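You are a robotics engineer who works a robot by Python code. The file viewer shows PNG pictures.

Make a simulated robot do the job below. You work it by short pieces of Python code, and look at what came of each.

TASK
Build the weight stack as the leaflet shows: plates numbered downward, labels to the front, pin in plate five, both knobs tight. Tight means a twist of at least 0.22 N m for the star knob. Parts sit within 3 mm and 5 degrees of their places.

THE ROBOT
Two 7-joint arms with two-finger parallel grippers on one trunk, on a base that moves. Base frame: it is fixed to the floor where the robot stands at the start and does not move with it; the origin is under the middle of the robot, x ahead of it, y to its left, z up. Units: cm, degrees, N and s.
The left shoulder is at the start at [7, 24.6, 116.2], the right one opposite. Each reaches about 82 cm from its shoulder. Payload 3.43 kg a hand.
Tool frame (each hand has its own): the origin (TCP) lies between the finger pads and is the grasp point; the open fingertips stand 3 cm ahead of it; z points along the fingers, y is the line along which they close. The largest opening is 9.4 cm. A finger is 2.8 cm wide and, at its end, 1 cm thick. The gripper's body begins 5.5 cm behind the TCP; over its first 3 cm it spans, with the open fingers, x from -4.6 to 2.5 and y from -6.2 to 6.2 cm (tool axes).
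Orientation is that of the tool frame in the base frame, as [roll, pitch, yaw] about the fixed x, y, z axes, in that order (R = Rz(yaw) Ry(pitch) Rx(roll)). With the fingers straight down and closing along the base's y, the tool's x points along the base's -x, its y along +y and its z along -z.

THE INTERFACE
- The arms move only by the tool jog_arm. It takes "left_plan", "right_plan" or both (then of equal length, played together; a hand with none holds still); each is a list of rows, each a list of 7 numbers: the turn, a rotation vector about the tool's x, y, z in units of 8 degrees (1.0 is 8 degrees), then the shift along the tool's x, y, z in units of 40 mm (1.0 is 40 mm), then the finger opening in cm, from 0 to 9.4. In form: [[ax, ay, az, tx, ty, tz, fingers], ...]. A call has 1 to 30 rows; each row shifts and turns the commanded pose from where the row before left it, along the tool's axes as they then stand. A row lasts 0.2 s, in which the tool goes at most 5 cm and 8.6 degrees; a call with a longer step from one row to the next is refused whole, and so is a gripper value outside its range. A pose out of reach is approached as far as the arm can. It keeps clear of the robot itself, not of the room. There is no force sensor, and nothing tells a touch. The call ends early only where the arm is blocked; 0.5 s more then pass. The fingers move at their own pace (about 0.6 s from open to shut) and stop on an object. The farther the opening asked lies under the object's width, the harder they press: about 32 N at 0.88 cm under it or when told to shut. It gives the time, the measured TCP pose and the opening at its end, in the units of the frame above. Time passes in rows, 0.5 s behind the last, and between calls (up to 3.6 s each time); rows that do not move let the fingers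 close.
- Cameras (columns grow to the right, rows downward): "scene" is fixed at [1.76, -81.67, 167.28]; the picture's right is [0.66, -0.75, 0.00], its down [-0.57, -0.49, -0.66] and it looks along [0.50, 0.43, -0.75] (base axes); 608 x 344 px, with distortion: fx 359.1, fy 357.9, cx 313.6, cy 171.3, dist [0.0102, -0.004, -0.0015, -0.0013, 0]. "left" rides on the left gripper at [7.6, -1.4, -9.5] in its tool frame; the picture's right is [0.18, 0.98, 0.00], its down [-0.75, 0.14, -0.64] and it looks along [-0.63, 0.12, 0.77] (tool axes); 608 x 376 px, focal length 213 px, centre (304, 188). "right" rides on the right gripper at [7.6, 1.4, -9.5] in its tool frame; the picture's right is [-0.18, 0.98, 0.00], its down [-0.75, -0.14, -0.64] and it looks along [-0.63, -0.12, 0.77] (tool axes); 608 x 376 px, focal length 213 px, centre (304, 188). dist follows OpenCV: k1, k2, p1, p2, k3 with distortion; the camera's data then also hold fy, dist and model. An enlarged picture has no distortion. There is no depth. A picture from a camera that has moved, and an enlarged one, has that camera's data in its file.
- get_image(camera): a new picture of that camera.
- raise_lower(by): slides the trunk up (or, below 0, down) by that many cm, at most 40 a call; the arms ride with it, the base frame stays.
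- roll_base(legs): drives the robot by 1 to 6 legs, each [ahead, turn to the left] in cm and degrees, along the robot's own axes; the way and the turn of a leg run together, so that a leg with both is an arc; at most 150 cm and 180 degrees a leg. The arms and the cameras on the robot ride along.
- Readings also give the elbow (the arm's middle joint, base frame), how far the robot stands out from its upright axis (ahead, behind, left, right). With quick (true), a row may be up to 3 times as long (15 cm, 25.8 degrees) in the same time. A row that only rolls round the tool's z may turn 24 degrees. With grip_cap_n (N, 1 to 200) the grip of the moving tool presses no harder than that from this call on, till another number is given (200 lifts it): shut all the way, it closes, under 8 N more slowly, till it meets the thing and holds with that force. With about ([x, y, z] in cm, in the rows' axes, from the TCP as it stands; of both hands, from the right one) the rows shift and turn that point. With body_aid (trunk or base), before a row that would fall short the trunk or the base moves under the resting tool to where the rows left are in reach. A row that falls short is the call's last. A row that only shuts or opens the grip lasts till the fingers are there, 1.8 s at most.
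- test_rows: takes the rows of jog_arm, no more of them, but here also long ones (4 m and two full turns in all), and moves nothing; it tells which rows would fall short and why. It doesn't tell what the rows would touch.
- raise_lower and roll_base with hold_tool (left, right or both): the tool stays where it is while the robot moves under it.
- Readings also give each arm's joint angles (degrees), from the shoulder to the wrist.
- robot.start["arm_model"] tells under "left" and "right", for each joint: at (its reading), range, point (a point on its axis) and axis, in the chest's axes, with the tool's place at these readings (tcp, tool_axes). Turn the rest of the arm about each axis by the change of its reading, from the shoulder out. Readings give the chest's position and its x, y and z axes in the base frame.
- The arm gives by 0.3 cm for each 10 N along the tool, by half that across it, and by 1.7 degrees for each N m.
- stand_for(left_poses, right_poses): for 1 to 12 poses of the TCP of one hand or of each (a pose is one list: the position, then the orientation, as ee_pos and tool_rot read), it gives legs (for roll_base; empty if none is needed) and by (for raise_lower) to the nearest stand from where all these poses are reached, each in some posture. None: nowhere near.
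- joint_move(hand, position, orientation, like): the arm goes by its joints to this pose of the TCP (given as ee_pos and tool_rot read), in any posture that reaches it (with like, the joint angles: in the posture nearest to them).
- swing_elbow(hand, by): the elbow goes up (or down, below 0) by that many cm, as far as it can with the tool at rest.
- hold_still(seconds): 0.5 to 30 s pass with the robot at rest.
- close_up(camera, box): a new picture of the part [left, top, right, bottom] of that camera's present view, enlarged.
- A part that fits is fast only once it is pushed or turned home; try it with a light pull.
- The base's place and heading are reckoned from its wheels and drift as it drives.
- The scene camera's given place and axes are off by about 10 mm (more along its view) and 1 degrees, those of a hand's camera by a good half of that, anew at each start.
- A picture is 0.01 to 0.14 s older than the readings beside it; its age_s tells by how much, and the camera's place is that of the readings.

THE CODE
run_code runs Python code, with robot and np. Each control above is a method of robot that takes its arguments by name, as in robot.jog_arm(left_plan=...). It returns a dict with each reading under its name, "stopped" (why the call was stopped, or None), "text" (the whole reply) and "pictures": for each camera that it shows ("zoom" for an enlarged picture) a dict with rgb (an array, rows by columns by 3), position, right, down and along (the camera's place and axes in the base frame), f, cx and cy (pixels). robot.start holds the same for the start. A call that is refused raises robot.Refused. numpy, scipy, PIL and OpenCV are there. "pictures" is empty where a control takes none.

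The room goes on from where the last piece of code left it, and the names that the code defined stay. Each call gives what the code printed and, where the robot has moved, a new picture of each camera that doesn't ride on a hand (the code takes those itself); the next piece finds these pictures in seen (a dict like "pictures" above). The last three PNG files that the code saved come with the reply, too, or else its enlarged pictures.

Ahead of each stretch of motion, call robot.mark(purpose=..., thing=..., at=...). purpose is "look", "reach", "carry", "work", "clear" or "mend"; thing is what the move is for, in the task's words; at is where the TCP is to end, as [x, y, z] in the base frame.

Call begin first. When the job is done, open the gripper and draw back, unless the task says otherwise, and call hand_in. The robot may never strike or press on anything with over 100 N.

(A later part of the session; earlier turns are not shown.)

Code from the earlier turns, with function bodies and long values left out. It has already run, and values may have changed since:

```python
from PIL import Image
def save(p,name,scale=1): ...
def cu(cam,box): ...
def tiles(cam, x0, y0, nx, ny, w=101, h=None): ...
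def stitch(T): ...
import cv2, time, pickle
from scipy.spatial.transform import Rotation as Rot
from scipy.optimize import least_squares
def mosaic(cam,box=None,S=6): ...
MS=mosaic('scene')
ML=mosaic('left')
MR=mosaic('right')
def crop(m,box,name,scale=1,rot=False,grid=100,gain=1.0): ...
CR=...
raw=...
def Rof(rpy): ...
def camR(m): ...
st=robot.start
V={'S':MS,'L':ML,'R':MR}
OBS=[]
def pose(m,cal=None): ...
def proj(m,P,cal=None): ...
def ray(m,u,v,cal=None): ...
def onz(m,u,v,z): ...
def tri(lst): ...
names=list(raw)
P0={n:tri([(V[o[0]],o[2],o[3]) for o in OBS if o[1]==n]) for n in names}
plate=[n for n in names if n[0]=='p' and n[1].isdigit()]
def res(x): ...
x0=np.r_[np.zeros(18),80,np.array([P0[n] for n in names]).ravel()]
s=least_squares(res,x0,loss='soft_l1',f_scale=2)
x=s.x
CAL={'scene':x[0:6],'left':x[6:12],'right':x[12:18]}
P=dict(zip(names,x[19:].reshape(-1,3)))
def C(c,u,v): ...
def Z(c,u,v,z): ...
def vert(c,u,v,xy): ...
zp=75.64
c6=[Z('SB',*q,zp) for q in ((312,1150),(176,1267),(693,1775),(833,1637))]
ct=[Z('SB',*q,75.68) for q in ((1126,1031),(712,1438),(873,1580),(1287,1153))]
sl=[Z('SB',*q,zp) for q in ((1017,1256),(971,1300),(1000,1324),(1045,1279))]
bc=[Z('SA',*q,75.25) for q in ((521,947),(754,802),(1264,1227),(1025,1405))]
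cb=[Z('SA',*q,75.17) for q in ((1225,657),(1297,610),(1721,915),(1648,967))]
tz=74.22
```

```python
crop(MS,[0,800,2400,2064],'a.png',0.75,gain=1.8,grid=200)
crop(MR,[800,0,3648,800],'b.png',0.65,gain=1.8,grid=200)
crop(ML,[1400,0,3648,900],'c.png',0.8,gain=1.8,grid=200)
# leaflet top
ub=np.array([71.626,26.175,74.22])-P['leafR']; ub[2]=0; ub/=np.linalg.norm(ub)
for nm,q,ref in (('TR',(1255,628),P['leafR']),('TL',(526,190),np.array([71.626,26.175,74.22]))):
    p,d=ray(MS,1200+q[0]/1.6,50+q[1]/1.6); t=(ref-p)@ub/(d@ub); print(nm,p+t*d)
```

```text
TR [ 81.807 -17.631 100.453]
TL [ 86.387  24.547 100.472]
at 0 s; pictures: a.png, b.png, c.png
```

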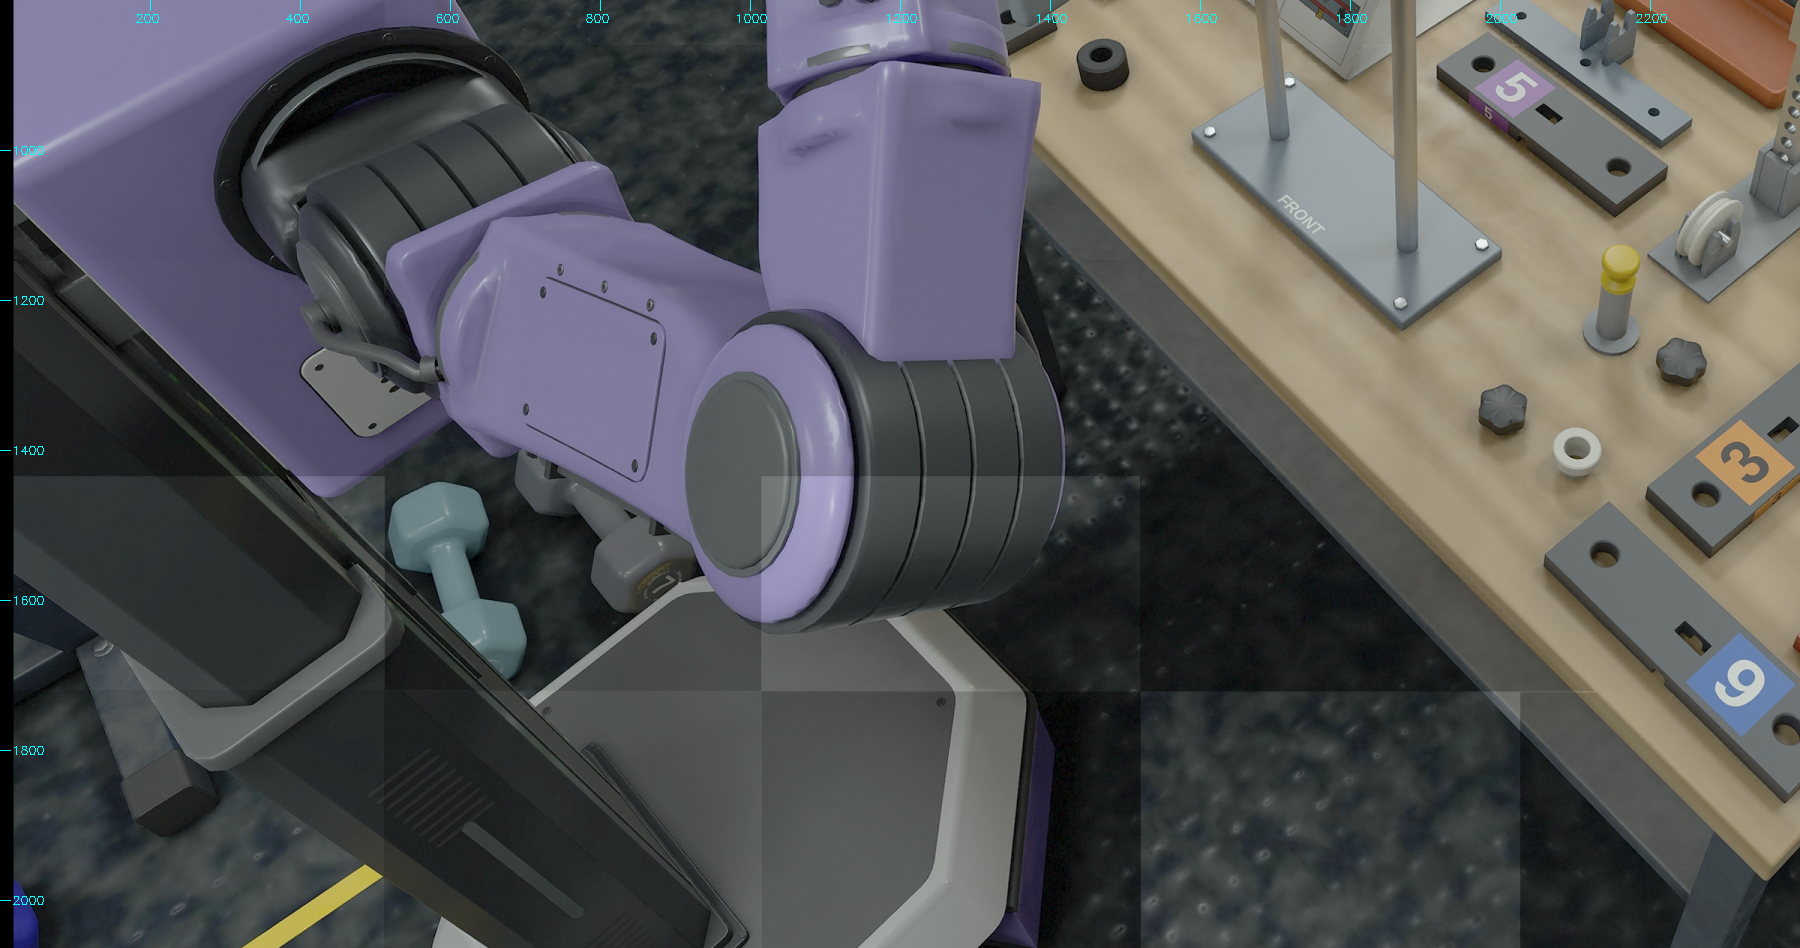

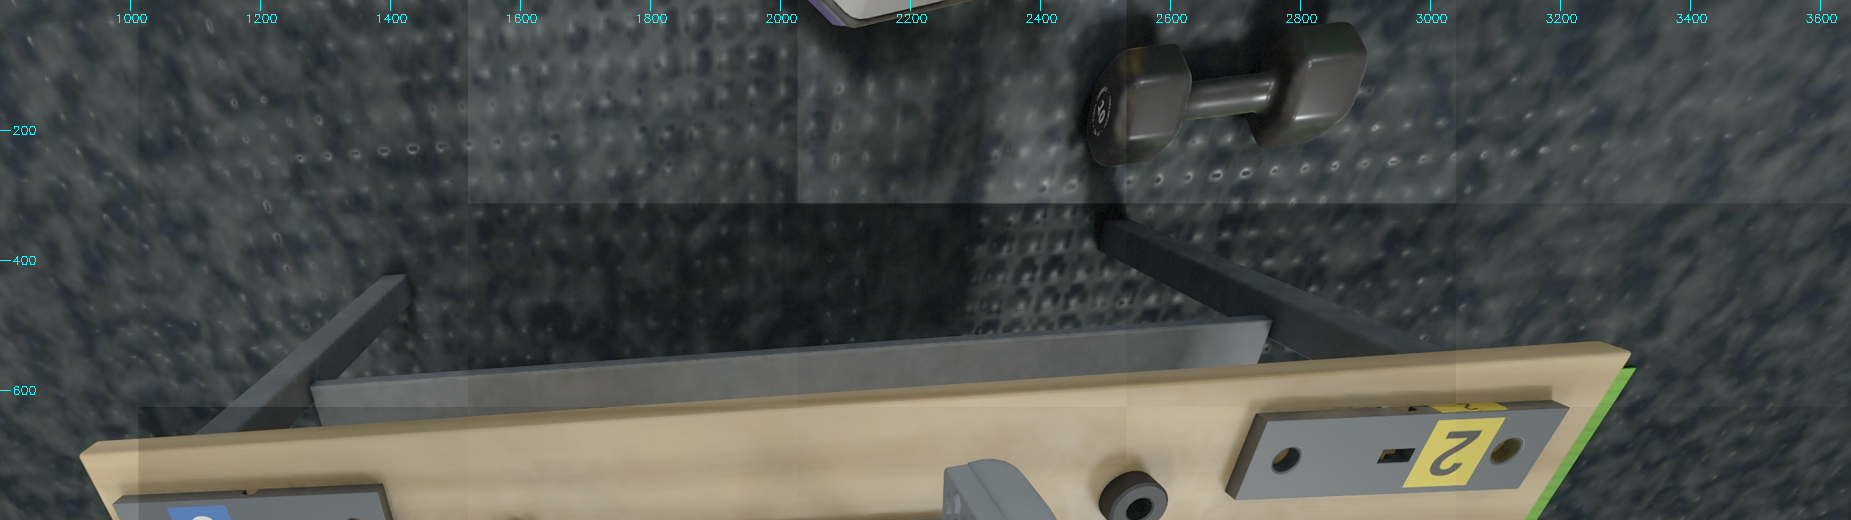

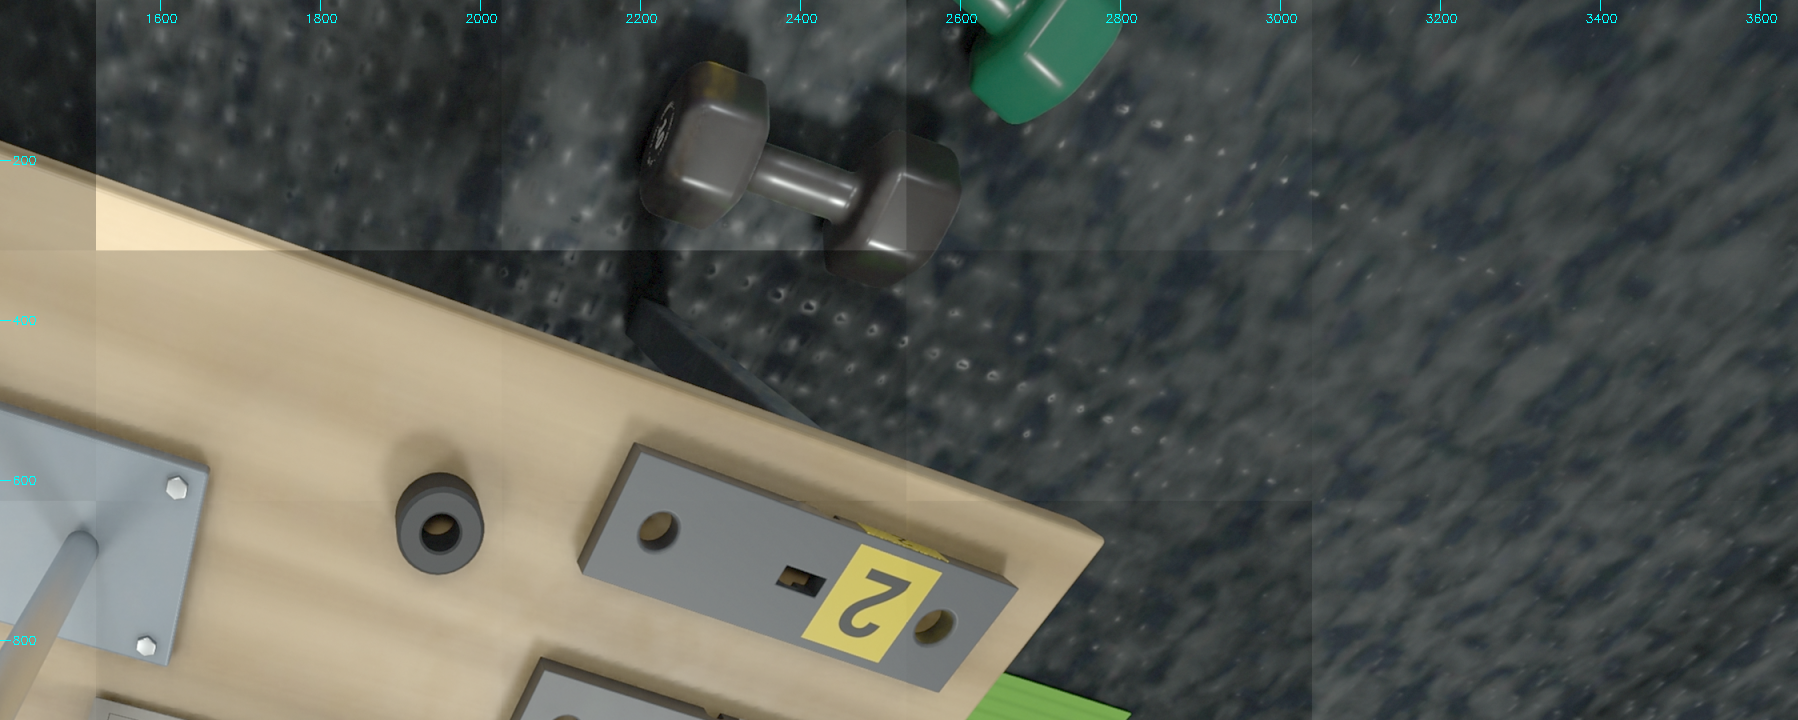

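```python
CR.update(SC=('S',0,800,.75),RC=('R',800,0,.65),LC=('L',1400,0,.8))
print('dumb',tri([C('RC',1100,110),C('LC',660,132)]),tri([C('RC',1230,97),C('LC',805,183)]))
print('dumb ends',Z('RC',1090,130,4),Z('RC',1110,165,4),Z('RC',1125,50,6),Z('LC',640,190,4))
print('green',Z('LC',1016,124,4),Z('LC',970,80,4))
print('legs',Z('RC',1103,222,0),Z('LC',641,298,0),Z('RC',405,275,0),Z('RC',388,276,0))
for z in (20,25,30,35,40): print(z,Z('RC',314,386,z),Z('RC',1270,320,z),Z('SC',1660,860,z),Z('SC',1100,270,z))
for z in (10,15,20,25): print('base',z,Z('RC',850,27,z),Z('SC',1054,742,z),Z('SC',1030,697,z),Z('SC',1040,935,z),Z('SC',680,580,z))
print(robot.stand_for(right_poses=[[84.8,-74.3,77,180,0,173.4],[56.7,-31.7,110,180,0,173.4],[87.8,-60,77.5,180,0,83.4],[57.6,-24.2,110,180,0,-96.6]]))
print(robot.stand_for(left_poses=[[93.3,-2.3,77.5,180,0,83.4],[57.6,-24.2,110,180,0,-96.6]]))
```

```text
dumb [39.229 21.771  4.309] [40.384 35.628  7.396]
dumb ends [41.154 20.958  4.   ] [45.439 24.008  4.   ] [33.602 23.148  6.   ] [43.772 21.624  4.   ]
green [32.902 53.875  4.   ] [30.749 47.938  4.   ]
legs [52.813 25.735  0.   ] [52.772 26.061  0.   ] [ 41.624 -71.574   0.   ] [ 41.304 -74.029   0.   ]
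20 [ 48.947 -82.079  20.   ] [63.028 39.631 20.   ] [ 52.031 -65.109  20.   ] [63.21  22.617 20.   ]
25 [ 47.762 -79.75   25.   ] [61.222 36.594 25.   ] [ 50.332 -65.675  25.   ] [61.134 19.091 25.   ]
30 [ 46.577 -77.421  30.   ] [59.416 33.557 30.   ] [ 48.633 -66.242  30.   ] [59.058 15.566 30.   ]
35 [ 45.392 -75.091  35.   ] [57.61 30.52 35.  ] [ 46.933 -66.808  35.   ] [56.982 12.041 35.   ]
40 [ 44.206 -72.762  40.   ] [55.804 27.484 40.   ] [ 45.234 -67.375  40.   ] [54.905  8.516 40.   ]
base 10 [25.514 -9.33  10.   ] [ 24.823 -12.025  10.   ] [26.236 -6.6   10.   ] [ 12.175 -25.043  10.   ] [ 9.785 31.739 10.   ]
base 15 [ 25.374 -10.137  15.   ] [ 24.091 -14.233  15.   ] [25.459 -8.979 15.   ] [ 11.842 -26.839  15.   ] [ 9.528 28.149 15.   ]
base 20 [ 25.234 -10.944  20.   ] [ 23.358 -16.441  20.   ] [ 24.682 -11.358  20.   ] [ 11.509 -28.636  20.   ] [ 9.271 24.558 20.   ]
base 25 [ 25.095 -11.751  25.   ] [ 22.626 -18.649  25.   ] [ 23.905 -13.738  25.   ] [ 11.177 -30.432  25.   ] [ 9.014 20.968 25.   ]
{'stopped': None, 'text': 'legs: [[0.0, -31.0], [43.73, 0.0], [0.0, 31.0]]\nby: -10.0', 'legs': [[0.0, -31.0], [43.73, 0.0], [0.0, 31.0]], 'by': -10.0, 'pictures': {}}
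{'stopped': None, 'text': 'legs: [[0.0, -31.0], [43.73, 0.0], [0.0, 31.0]]\nby: -10.0', 'legs': [[0.0, -31.0], [43.73, 0.0], [0.0, 31.0]], 'by': -10.0, 'pictures': {}}
at 0 s; pictures: scene
```

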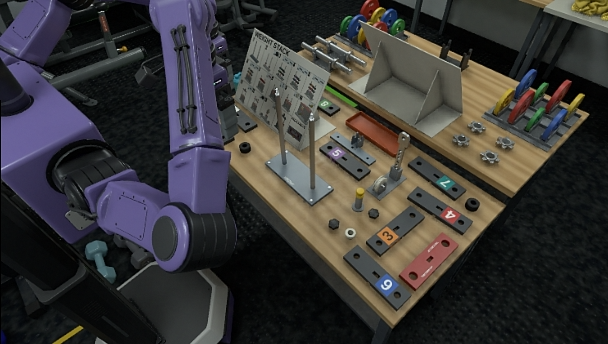

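```python
def ony(c,u,v,y):
    p,d=ray(*C(c,u,v)); return p+d*(y-p[1])/d[1]
for y in (-12,-14,-16): print(y,ony('SC',325,495,y),ony('SC',12,195,y),ony('SC',470,5,y))
for y in (-6,-8,-10): print('col',y,ony('SC',400,600,y),ony('SC',745,935,y),ony('SC',365,570,y),ony('SC',215,770,y))
r=robot.test_rows(right_plan=[[0,0,0,-1,0,0,9.4],[0,0,0,-5,0,0,9.4],[0,0,0,-9,0,0,9.4]]); print(r)
crop(MS,[0,0,1500,1100],'a.png',1.2,gain=1.5,grid=200)
crop(MR,[2800,900,3648,2256],'b.png',1.0,gain=1.5,grid=200)
crop(ML,[2600,1400,3648,2256],'c.png',1.0,gain=1.5,grid=200)
```

```text
-12 [ -4.048 -12.     95.815] [ -4.323 -12.    119.657] [ 13.83  -12.    117.264]
-14 [ -3.885 -14.     97.887] [ -4.152 -14.    121.047] [ 13.481 -14.    118.723]
-16 [ -3.722 -16.     99.96 ] [ -3.982 -16.    122.437] [ 13.133 -16.    120.182]
col -6 [-5.645 -6.    78.643] [-5.755 -6.    12.95 ] [-5.78 -6.   82.64] [-17.974  -6.     75.964]
col -8 [-5.453 -8.    81.004] [-5.56  -8.    17.042] [-5.584 -8.    84.896] [-17.457  -8.     78.396]
col -10 [ -5.261 -10.     83.365] [ -5.365 -10.     21.134] [ -5.389 -10.     87.152] [-16.94  -10.     80.828]
{'stopped': None, 'text': 'right hand would fall short: row 3 (row 3: the arm is stretched; short by 26.0 cm and 0.0 degrees; no clear posture reaches the last pose from here; it does with the base 45.0 cm ahead and 0.0 to the left; with body_aid the robot looks for a place from which the rows are in reach)', 'right hand would fall short': 'row 3 (row 3: the arm is stretched; short by 26.0 cm and 0.0 degrees; no clear posture reaches the last pose from here; it does with the base 45.0 cm ahead and 0.0 to the left; with body_aid the robot looks for a place from which the rows are in reach)', 'pictures': {}}
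at 0 s; pictures: scene, a.png, b.png, c.png
```

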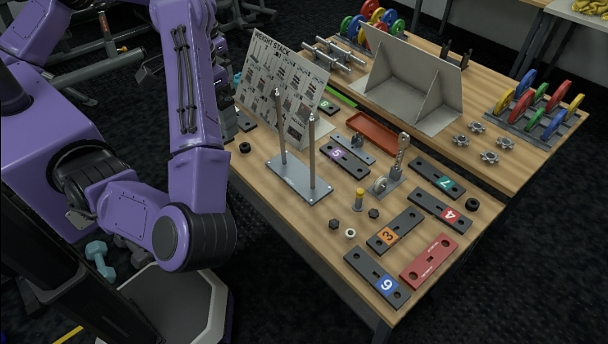

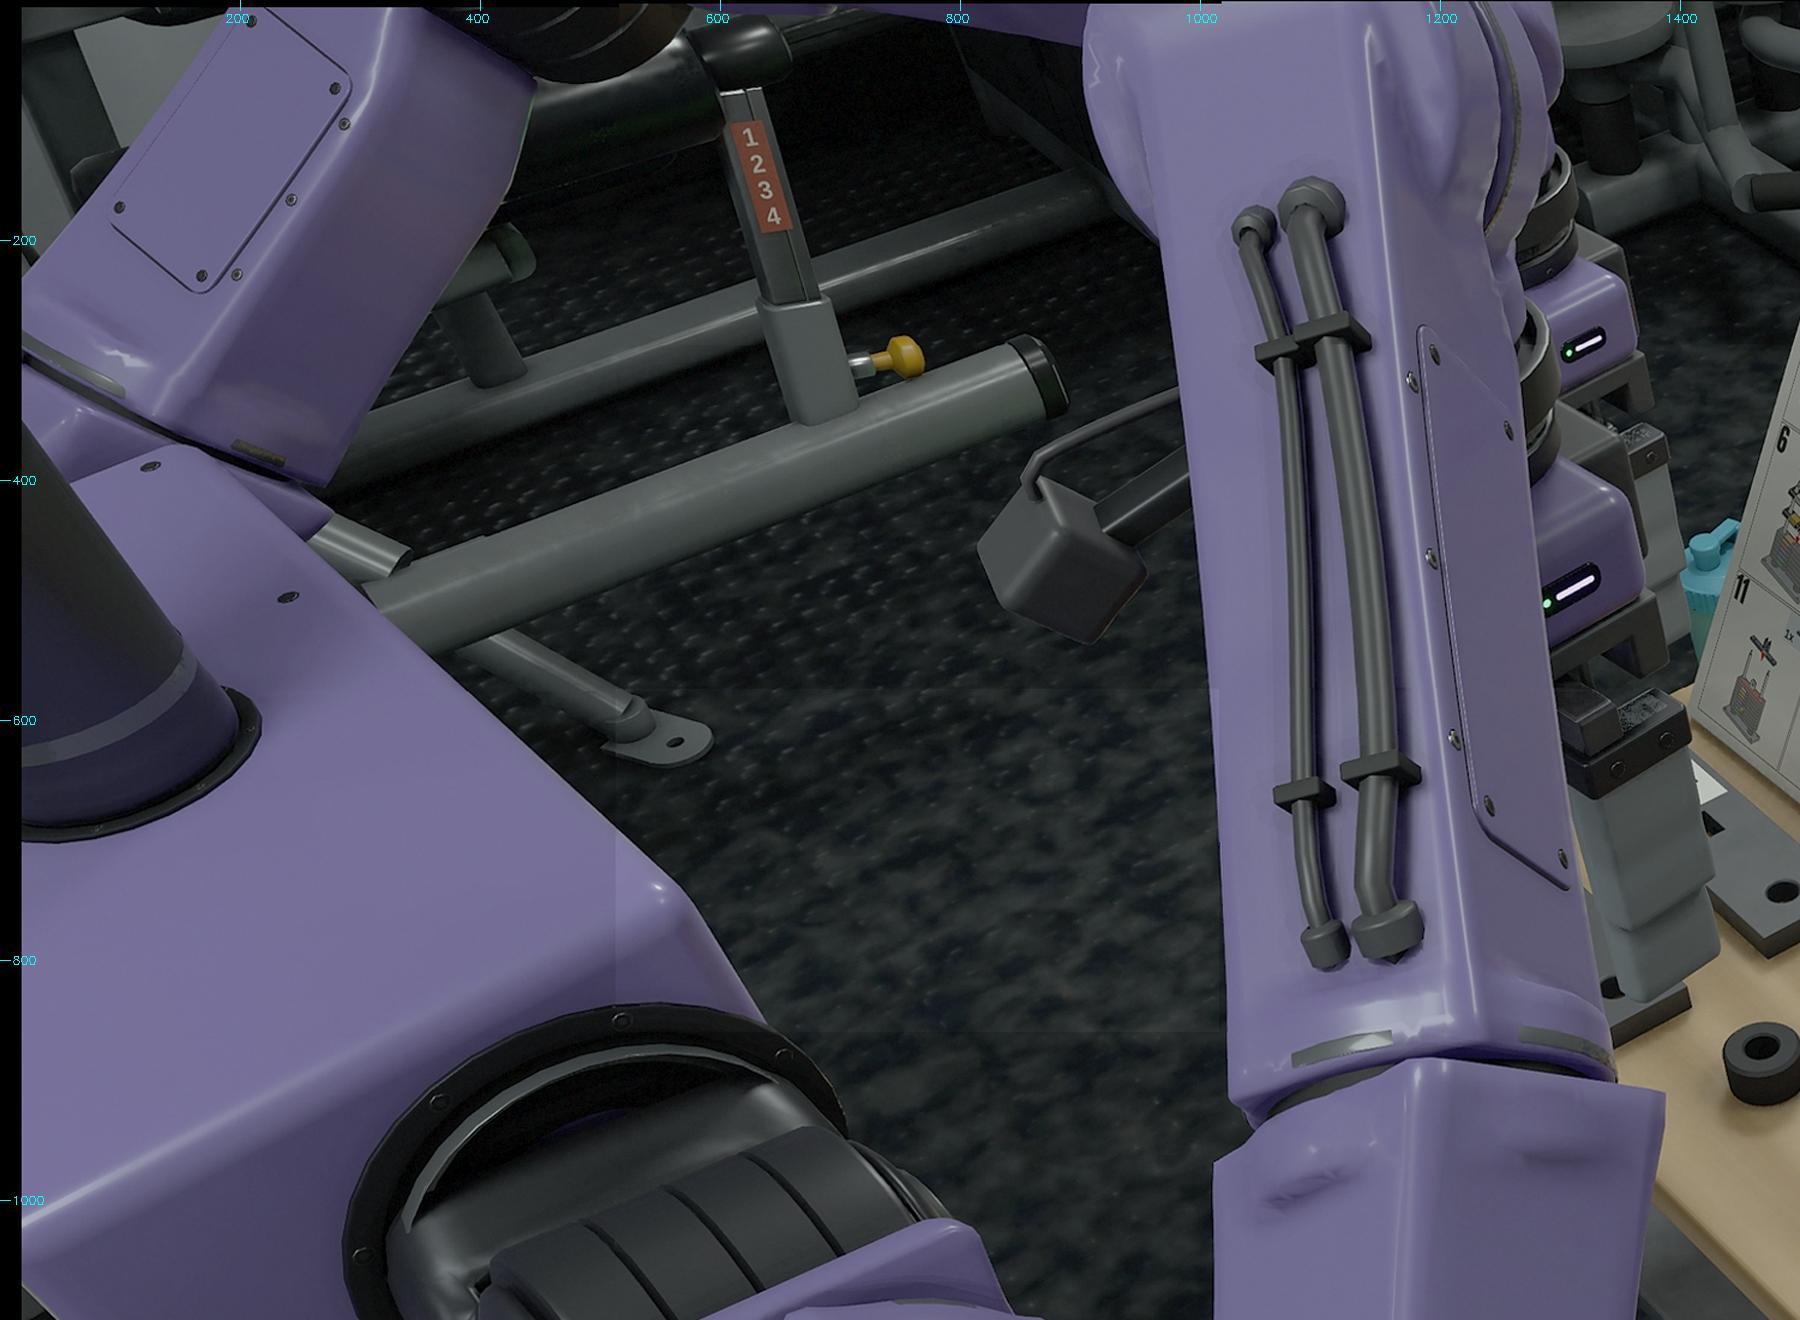

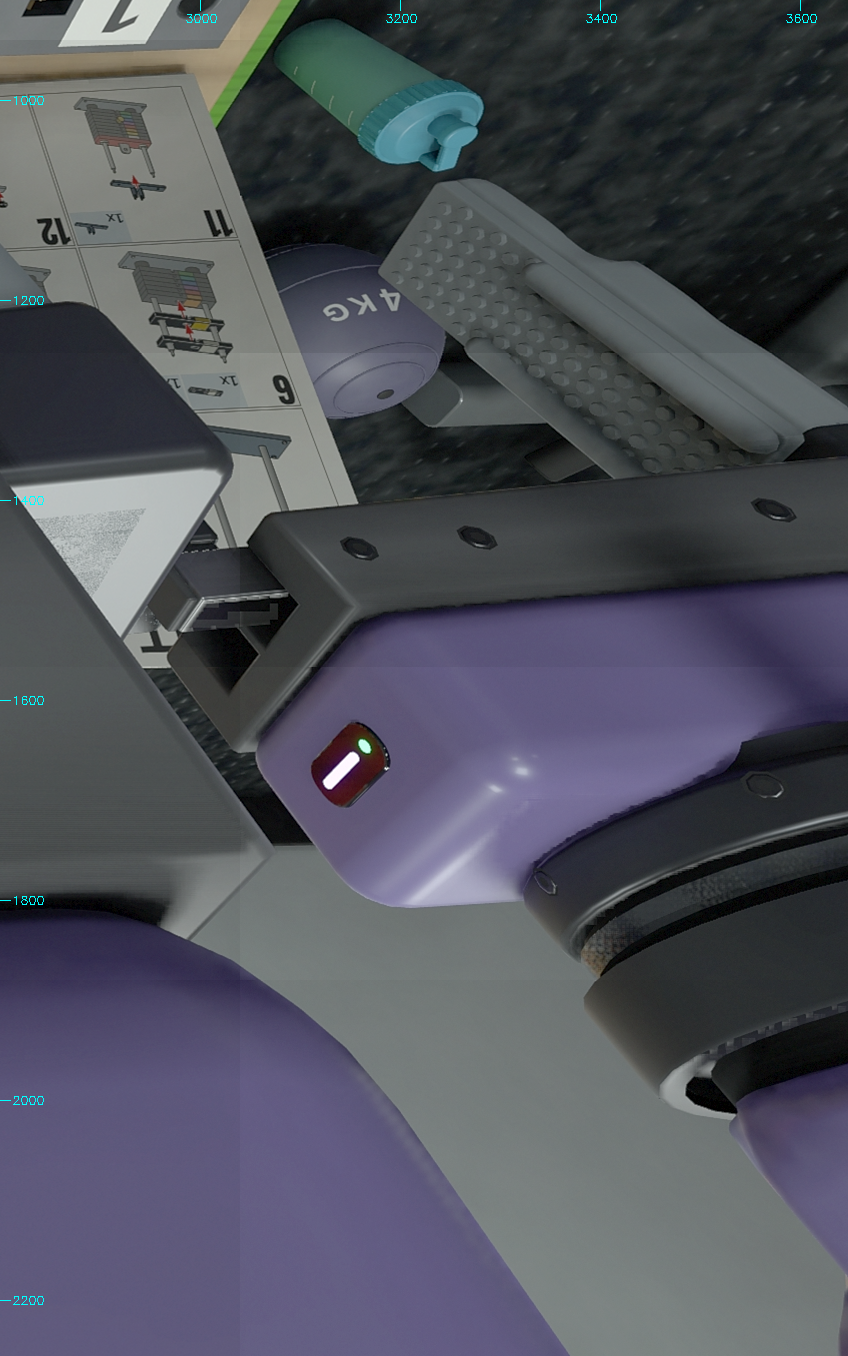

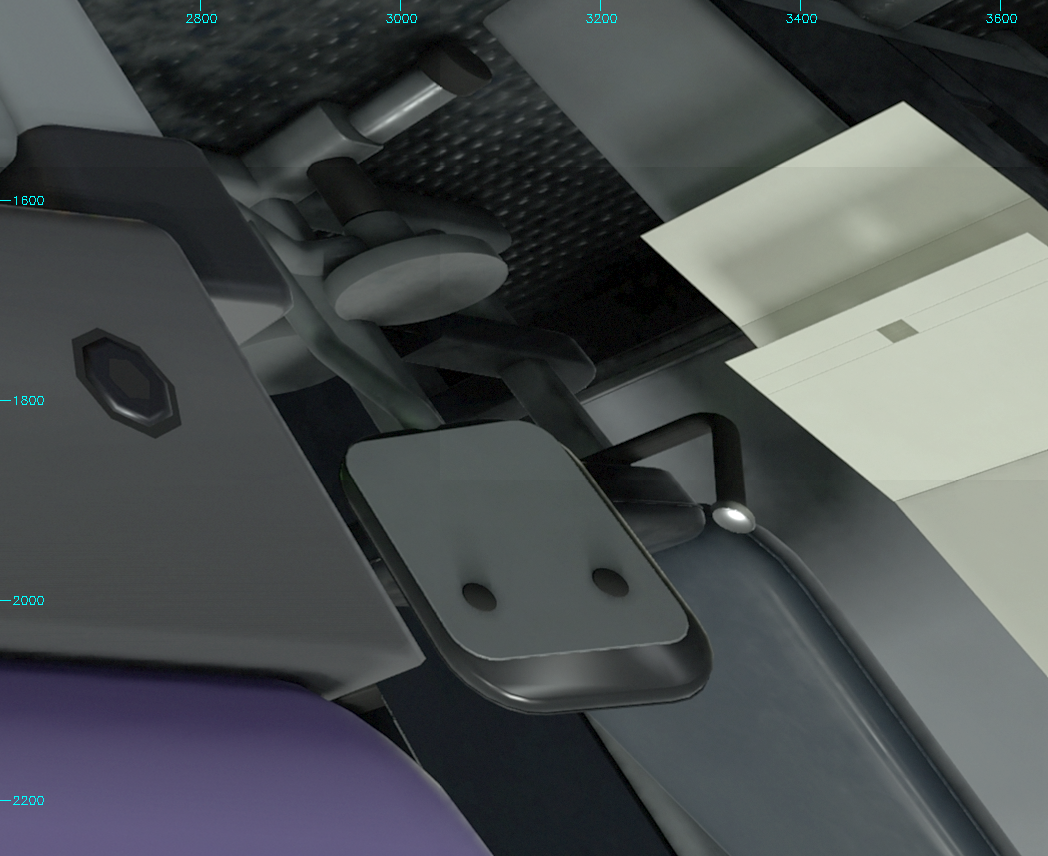

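```python
pc,Rc=pose(MR)
print('cam centre px',proj(MS,pc)*1.2)
import itertools
sil=np.array([(1028,476),(976,547),(990,594),(1091,646),(1148,571),(1096,503)],float)
def boxpts(x):
    return np.array([[x[0]+i*x[3],x[1]+j*x[4],x[2]+k*x[5]] for i in(-1,1) for j in(-1,1) for k in(-1,1)])
dirs=np.array([[np.cos(a),np.sin(a)] for a in np.linspace(0,2*np.pi,24,endpoint=False)])
def rr(x):
    q=proj(MS,pc+boxpts(x)@Rc.T)*1.2
    return np.r_[((q@dirs.T).max(0)-(sil@dirs.T).max(0))/3,x[0]/0.3,x[1]/0.3]
s=least_squares(rr,[0,0,-1.5,1.5,1.5,1.2]); print(s.x,np.abs(s.fun).max())
Bw=pc+boxpts(s.x)@Rc.T
print((Bw-MR['tp'])@MR['tR'])
im=crop(MS,[700,250,1100,650],'a.png',3,gain=1.8,grid=0)
for q in proj(MS,Bw): cv2.circle(im,(int((q[0]-700)*3),int((q[1]-250)*3)),4,(255,0,0),-1)
q=proj(MS,pc); cv2.circle(im,(int((q[0]-700)*3),int((q[1]-250)*3)),4,(0,255,0),-1)
Image.fromarray(im).save('a.png')
# finger outline in tool frame from own cameras (inner pad planes y=+-4.69)
def ontool(m,u,v,ax,val):
    p,d=ray(m,u,v); p=(p-m['tp'])@m['tR']; d=d@m['tR']; return p+d*(val-p[ax])/d[ax]
for nm,q in dict(tipA=(230,408),tipB=(218,770)).items(): print('R +y',nm,ontool(*C('RB',*q),1,4.69))
for nm,q in dict(tipA=(660,637),tipB=(800,930)).items(): print('R -y',nm,ontool(*C('RA',*q),1,-4.69))
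for nm,q in dict(tipA=(1046,652),tipB=(944,878)).items(): print('L +y',nm,ontool(*C('LB',*q),1,4.69))
crop(ML,[900,700,2800,1700],'b.png',0.95,gain=1.3)
```

```text
cam centre px [1147.366  603.096]
[ 0.007  0.026 -2.22   1.2    1.133  1.007] 1.7848546340550608
[[ 10.458   0.806 -11.131]
 [  9.182   0.56   -9.593]
 [  8.756   0.498 -12.594]
 [  7.479   0.251 -11.056]
 [ 10.019   3.165 -11.118]
 [  8.742   2.919  -9.58 ]
 [  8.316   2.857 -12.581]
 [  7.04    2.61  -11.043]]
R +y tipA [1.43  4.69  3.216]
R +y tipB [-1.521  4.69   3.236]
R -y tipA [ 1.905 -4.69   2.288]
R -y tipB [-0.648 -4.69   2.27 ]
L +y tipA [1.232 4.69  3.036]
L +y tipB [-1.538  4.69   2.99 ]
at 0 s; pictures: a.png, b.png
```

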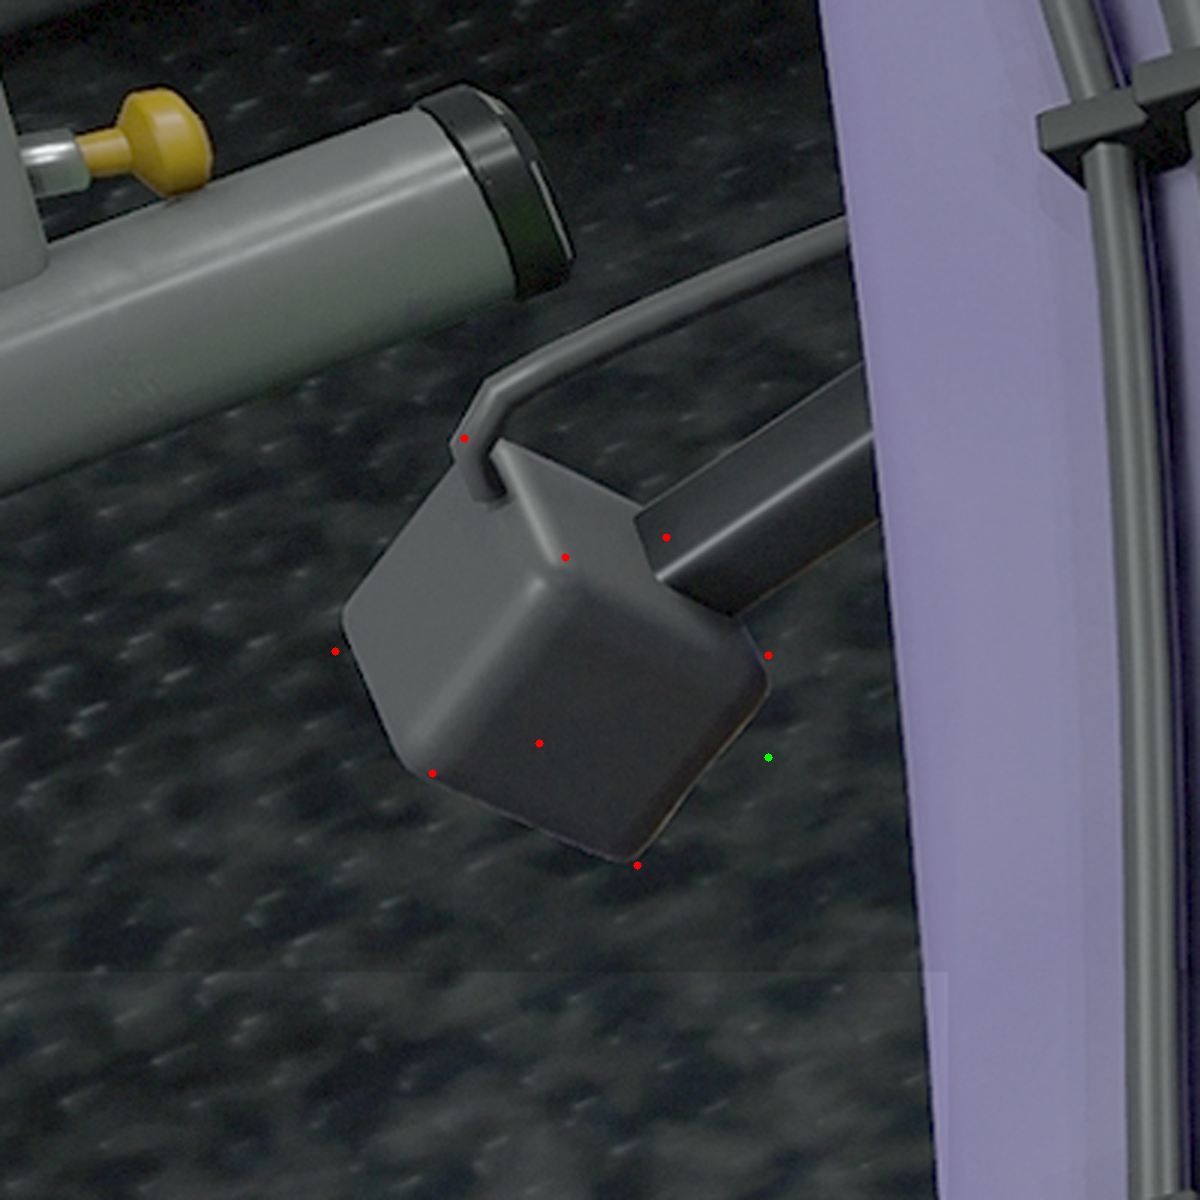

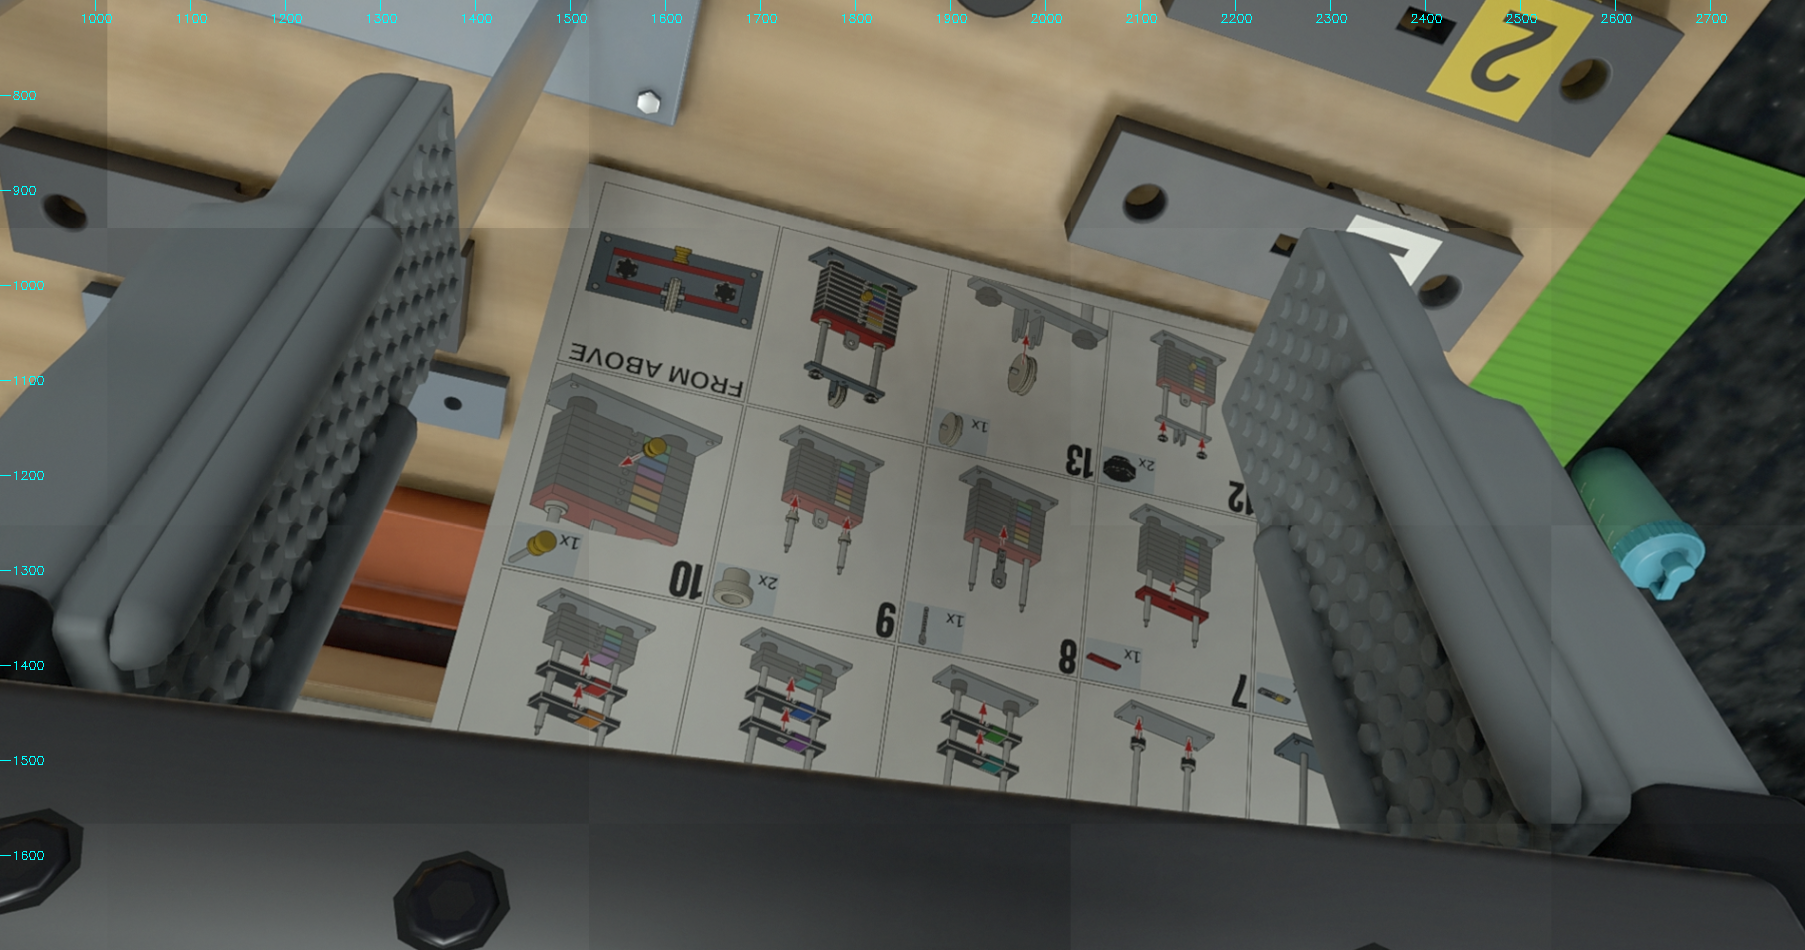

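```python
AM=robot.start['arm_model']
def rodr(a,t):
    K=np.array([[0,-a[2],a[1]],[a[2],0,-a[0]],[-a[1],a[0],0]]); return np.eye(3)+np.sin(t)*K+(1-np.cos(t))*K@K
class Arm:
    def __init__(s,h):
        m=AM[h]; s.q0=np.array(m['at']); s.rng=np.array(m['range']); s.pt=np.array(m['point']); s.ax=np.array(m['axis']); s.ax/=np.linalg.norm(s.ax,axis=1)[:,None]
        s.tcp=np.array(m['tcp']); u,_,vt=np.linalg.svd(np.array(m['tool_axes']).T); s.R0=u@vt
    def fk(s,q):
        R=np.eye(3);t=np.zeros(3);pts=[];axs=[]
        for i in range(7):
            pts.append(R@s.pt[i]+t); axs.append(R@s.ax[i])
            Ri=rodr(s.ax[i],np.radians(q[i]-s.q0[i])); t=t+R@(s.pt[i]-Ri@s.pt[i]); R=R@Ri
        return R@s.tcp+t,R@s.R0,np.array(pts),np.array(axs)
    def jac(s,q):
        p,R,pts,axs=s.fk(q); return p,R,np.vstack([np.cross(axs,p-pts).T,axs.T*20]),pts
    def ik(s,p,R,q,it=60):
        q=np.array(q,float)
        for k in range(it):
            pc,Rc,J,pts=s.jac(q); e=np.r_[p-pc,20*Rot.from_matrix(R@Rc.T).as_rotvec()]
            if np.linalg.norm(e)<0.01: break
            n=np.linalg.norm(e)
            if n>8: e*=8/n
            free=np.ones(7)
            for _ in range(3):
                Jf=J*free; dq=np.degrees(Jf.T@np.linalg.solve(Jf@Jf.T+0.5*np.eye(6),e))
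                bad=((q>=s.rng[:,1]-1e-6)&(dq>0))|((q<=s.rng[:,0]+1e-6)&(dq<0))
                if not bad.any(): break
                free[bad]=0
            q=np.clip(q+dq,s.rng[:,0],s.rng[:,1])
        pc,Rc,pts,_=s.fk(q)
        return q,np.linalg.norm(np.r_[p-pc,20*Rot.from_matrix(R@Rc.T).as_rotvec()]),pts
A={h:Arm(h) for h in('left','right')}
for h in A:
    p,R,pts,axs=A[h].fk(A[h].q0); print(h,np.linalg.norm(pts[3]-pts[1]),np.linalg.norm(pts[5]-pts[3]),np.linalg.norm(p-pts[5]))
    p,R,pts,axs=A[h].fk(np.zeros(7)); print(p,R,pts,axs,sep='\n')
TH=np.radians(-6.6); RT=rodr(np.array([0,0,1.]),TH)
def uv(p): return np.asarray(p)@RT
def xy(p): return np.asarray(p,float)@RT.T
for n in names: 
    if 'c' not in n[2:]: print(n,uv(P[n]))
print(uv([58.392,-16.782,106.79]),uv([92.544,-9.707,75.64]))
```

```text
left 29.10363894773298 33.57395419071159 19.00001315789018
[  7.008  24.628 -81.397]
[[-1. -0.  0.]
 [-0.  1. -0.]
 [-0. -0. -1.]]
[[  6.99   17.73    0.   ]
 [  6.991  24.65   -0.002]
 [  7.     24.65   -8.69 ]
 [  4.033  24.647 -28.955]
 [  7.001  24.638 -39.657]
 [  7.014  24.634 -62.397]
 [  7.005  24.631 -67.897]]
[[ 0.    -1.     0.   ]
 [ 1.    -0.     0.   ]
 [-0.     0.     1.   ]
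 [-0.     1.    -0.   ]
 [-0.     0.     1.   ]
 [-0.    -0.866  0.5  ]
 [-0.     0.     1.   ]]
right 29.10685658053786 33.582735147691594 19.000065789359784
[  7.023 -24.609 -81.394]
[[-1.  0.  0.]
 [ 0.  1. -0.]
 [-0. -0. -1.]]
[[  6.99  -17.69    0.01 ]
 [  6.99  -24.61    0.013]
 [  6.995 -24.607  -8.667]
 [  4.035 -24.609 -28.943]
 [  7.001 -24.611 -39.644]
 [  7.012 -24.612 -62.394]
 [  7.017 -24.609 -67.894]]
[[ 0.    -1.     0.   ]
 [-1.     0.    -0.   ]
 [ 0.    -0.    -1.   ]
 [ 0.     1.    -0.   ]
 [ 0.    -0.    -1.   ]
 [ 0.    -0.866 -0.5  ]
 [ 0.    -0.    -1.   ]]
bFR [ 55.987 -28.649  75.542]
bBR [ 63.972 -28.666  75.582]
bFL [56.037 -6.101 75.516]
bBL [64.074 -6.106 75.485]
rodR [ 59.948 -24.966 106.791]
p5R [ 76.848 -30.292  75.661]
p5L [ 76.889 -15.245  75.641]
p3N [ 60.35  -53.562  75.632]
p3F [ 75.348 -54.02   75.645]
p6L [ 52.41  -52.104  75.632]
p6R [ 52.178 -67.126  75.646]
p4L [ 83.206 -50.577  75.643]
p4R [ 84.201 -65.539  75.635]
p7L [ 94.544 -41.977  75.636]
p7R [ 93.754 -56.965  75.644]
p1R [62.278 15.765 75.644]
p1L [62.639 30.93  75.638]
p2R [51.463 15.553 75.635]
p2L [51.752 30.632 75.643]
bumpA [54.175  5.811 76.448]
bumpB [ 92.793 -64.077  76.516]
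bush [ 56.307 -45.807  76.414]
knob1 [ 55.313 -39.876  76.006]
knob2 [ 67.005 -45.421  76.07 ]
pin [ 65.965 -39.859  82.754]
cbL [ 83.535 -12.842  75.147]
cbM [ 83.496 -20.376  75.161]
cbR [ 83.46  -27.912  75.206]
tpN [ 59.548 -66.606  75.678]
eye [ 83.638 -39.941  93.212]
leafR [68.369 -8.191 74.252]
standC [87.344 -8.073 74.365]
[ 59.934  -9.959 106.79 ] [93.046  0.994 75.64 ]
at 0 s; pictures: none, as the robot has not moved
```

```python
EX,EY,EZ=np.eye(3)
def Rz(a): return rodr(EZ,np.radians(a))
def Rx(a): return rodr(EX,np.radians(a))
def Ry(a): return rodr(EY,np.radians(a))
def HR(az,tilt=0,lean=0):
    # table frame. az: azimuth of camera side (tool x); tilt>0: fingers swing toward az (camera on top); lean>0: hand top leans to tool +y
    return Rz(az)@np.diag([1.,-1,-1])@Ry(tilt)@Rx(lean)
print(HR(0,45)[:,2],HR(-90,0,4)[:,1],-HR(-90,0,4)[:,2])
def seg(a,b,n): return np.linspace(a,b,n)
ENV={}
ENV['rodR']=(seg([59.95,-24.97,75],[59.95,-24.97,106],64),0.8)
ENV['rodL']=(seg([59.95,-9.96,75],[59.95,-9.96,106],64),0.8)
ENV['leaf']=(np.array([[68.4+14.9*t,v,74.2+26.3*t] for t in np.linspace(0,1,25) for v in np.linspace(-8.2,34.3,36)]),0.2)
ENV['stem']=(np.vstack([seg([83.9,-39.9+d,75],[83.9,-39.9+d,94.3],15) for d in(-1,1)]),1.0)
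ENV['pin']=(seg([66,-39.9,75],[66,-39.9,81.6],8),1.3)
ENV['pulley']=(np.array([[75,-40,78.]]),2.8)
def sd_seg(X,a,b):
    d=b-a; t=np.clip((X-a)@d/(d@d),0,1); return np.linalg.norm(X-a-t[:,None]*d,axis=1)
def sd_box(X,lo,hi):
    c=(np.array(lo)+hi)/2; h=(np.array(hi)-lo)/2; q=np.abs(X-c)-h
    return np.linalg.norm(np.maximum(q,0),axis=1)+np.minimum(q.max(1),0)
def hand_sd(h,X,p,R,w=7.5):
    Y=(X-p)@R; s=1 if h=='right' else -1
    d={'body':sd_box(Y,[-4.6,-6.2,-8.5],[2.5,6.2,-5.5]),'body2':sd_box(Y,[-4.6,-5.5,-12],[3.2,5.5,-8.5]),'flange':sd_seg(Y,np.array([0,0,-15.5]),np.array([0,0,-19.]))-4.5}
    al=np.array([-0.63,-0.12*s,0.77]); ri=np.array([-0.18*s,0.98,0]); dn=np.cross(al,ri)
    c=np.array([7.6,1.4*s,-9.5])-2.2*al
    d['cam']=sd_box((Y-c)@np.array([ri,dn,al]).T,[-1.2,-1.2,-1.1],[1.2,1.2,1.1])
    d['strut']=sd_seg(Y,c,np.array([3,0.5*s,-12.5]))-0.65
    Ya=Y.copy(); Ya[:,1]=abs(Ya[:,1]); d['fing']=sd_box(Ya,[-1.4,w/2,-5.5],[1.4,w/2+1.3,3])
    return d
def clear(h,p,R,pts,skip=(),w=7.5,hand=True):
    out=[]
    for n,(X,r) in ENV.items():
        if n in skip: continue
        d={'up':sd_seg(X,pts[1],pts[3])-6,'fore':sd_seg(X,pts[3],pts[5])-4.3,'wrist':np.linalg.norm(X-pts[5],axis=1)-5.2}
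        if hand: d.update(hand_sd(h,X,p,R,w))
        for k,v in d.items(): out.append((round(float(v.min()-r),2),n,k))
    out.append((round(float(pts[3][2]-7-76),1),'table','elbow'))
    return sorted(out)
rng=np.random.default_rng(0)
def sols(h,p,R,stand,N=40):
    # stand=(u,v,heading_in_table,z)
    Rb=Rz(stand[2]); o=np.array([stand[0],stand[1],stand[3]]); a=A[h]; out=[]
    for k in range(N):
        q=rng.uniform(a.rng[:,0],a.rng[:,1]); q,e,pts=a.ik((np.array(p)-o)@Rb,Rb.T@R,q,80)
        if e<0.05: out.append((q,pts@Rb.T+o))
    return out
def report(nm,h,p,R,stand,N=30,skip=(),top=3):
    S=sols(h,p,R,stand,N); L=[]
    for q,pts in S:
        m=np.minimum(q-A[h].rng[:,0],A[h].rng[:,1]-q).min(); c=clear(h,np.array(p),R,pts,skip,hand=False)
        cf=[x for x in c if x[2]!='wrist'][0]
        L.append((min(cf[0],4)+min(m,20)/10,q,pts[3],cf,m))
    L.sort(key=lambda t:-t[0]); print(nm,h,len(S))
    for _,q,e,c,m in L[:top]: print('   ',np.round(q),'el',np.round(e),c,round(m))
stand=(35,-20,0,120)
t=time.time()
report('p8','left',[94.5,8.5,77.4],HR(-90,0,-4),stand)
report('stackL low','left',[59.7,-17.45,80.7],HR(90,0,-4),stand)
report('stackL hi','left',[59.7,-17.45,111],HR(90,0,-4),stand)
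report('p7','right',[94.3,-49.5,77.4],HR(87,0,4),stand)
report('stackR low','right',[59.7,-17.45,82],HR(-90,0,4),stand)
report('stackR hi','right',[59.7,-17.45,111],HR(-90,0,4),stand)
print(time.time()-t)
```

```text
[ 0.707  0.    -0.707] [-0.998 -0.    -0.07 ] [-0.07  -0.     0.998]
p8 left 16
    [ 93.  -1. -11.  51.  29. -55.  95.] el [ 71.   5. 119.] (0.84, 'leaf', 'fore') 22
    [ 93.  -3. -13.  51.  33. -56.  93.] el [ 71.   4. 119.] (0.8, 'leaf', 'fore') 20
    [ 92.  15.  22.  51. -16. -58. 114.] el [ 70.  11. 118.] (0.48, 'leaf', 'fore') 38
stackL low left 13
    [   3.   20.  119.  125. -120. -135.   26.] el [45. 12. 92.] (-0.56, 'rodL', 'fore') 19
    [   5.   22.  117.  125. -119. -134.   28.] el [46. 13. 92.] (-0.8, 'rodL', 'fore') 19
    [ 120.  -23.   36.  125. -103.  -28.   65.] el [ 66.  -8. 131.] (0.3, 'rodL', 'fore') 0
stackL hi left 7
    [  88.   21.  112.  136.  -27. -138.   78.] el [ 70.  12. 120.] (15.55, 'rodL', 'fore') 8
    [100.  25. 104. 136.  64. 121. 162.] el [ 69.  14. 125.] (17.61, 'rodL', 'fore') 8
    [  80.   18.  116.  136.  -19. -153.   91.] el [ 70.  11. 116.] (13.88, 'rodL', 'fore') 8
p7 right 21
    [ 60.  32. 103.  51.  47.  90. -94.] el [ 65. -57. 108.] (7.07, 'stem', 'fore') 44
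    [ 84.  27.  50.  51. -44. -67. 129.] el [ 68. -56. 115.] (7.79, 'stem', 'fore') 43
    [ 91.  18.  26.  51. -21. -59. 118.] el [ 70. -52. 118.] (7.7, 'stem', 'fore') 41
stackR low right 15
    [  10.   12.  112.  119. -114. -141.   36.] el [ 48. -48.  92.] (-1.24, 'rodR', 'fore') 23
    [  13.   13.  111.  119. -112. -140.   38.] el [ 49. -49.  92.] (-1.49, 'rodR', 'fore') 24
    [ 17.  15. 107. 119. -34. 138. 116.] el [ 51. -49.  93.] (-1.95, 'rodR', 'fore') 25
stackR hi right 4
    [  97.   13.  105.  127.  -35. -125.   70.] el [ 71. -48. 124.] (17.2, 'rodR', 'fore') 17
    [ 80.   7. 114. 127.  26. 155. 141.] el [ 71. -45. 116.] (13.78, 'rodR', 'fore') 9
    [  80.    7.  114.  127.  -21. -156.   95.] el [ 71. -45. 116.] (13.75, 'rodR', 'fore') 8
6.046472787857056
at 0 s; pictures: none, as the robot has not moved
```

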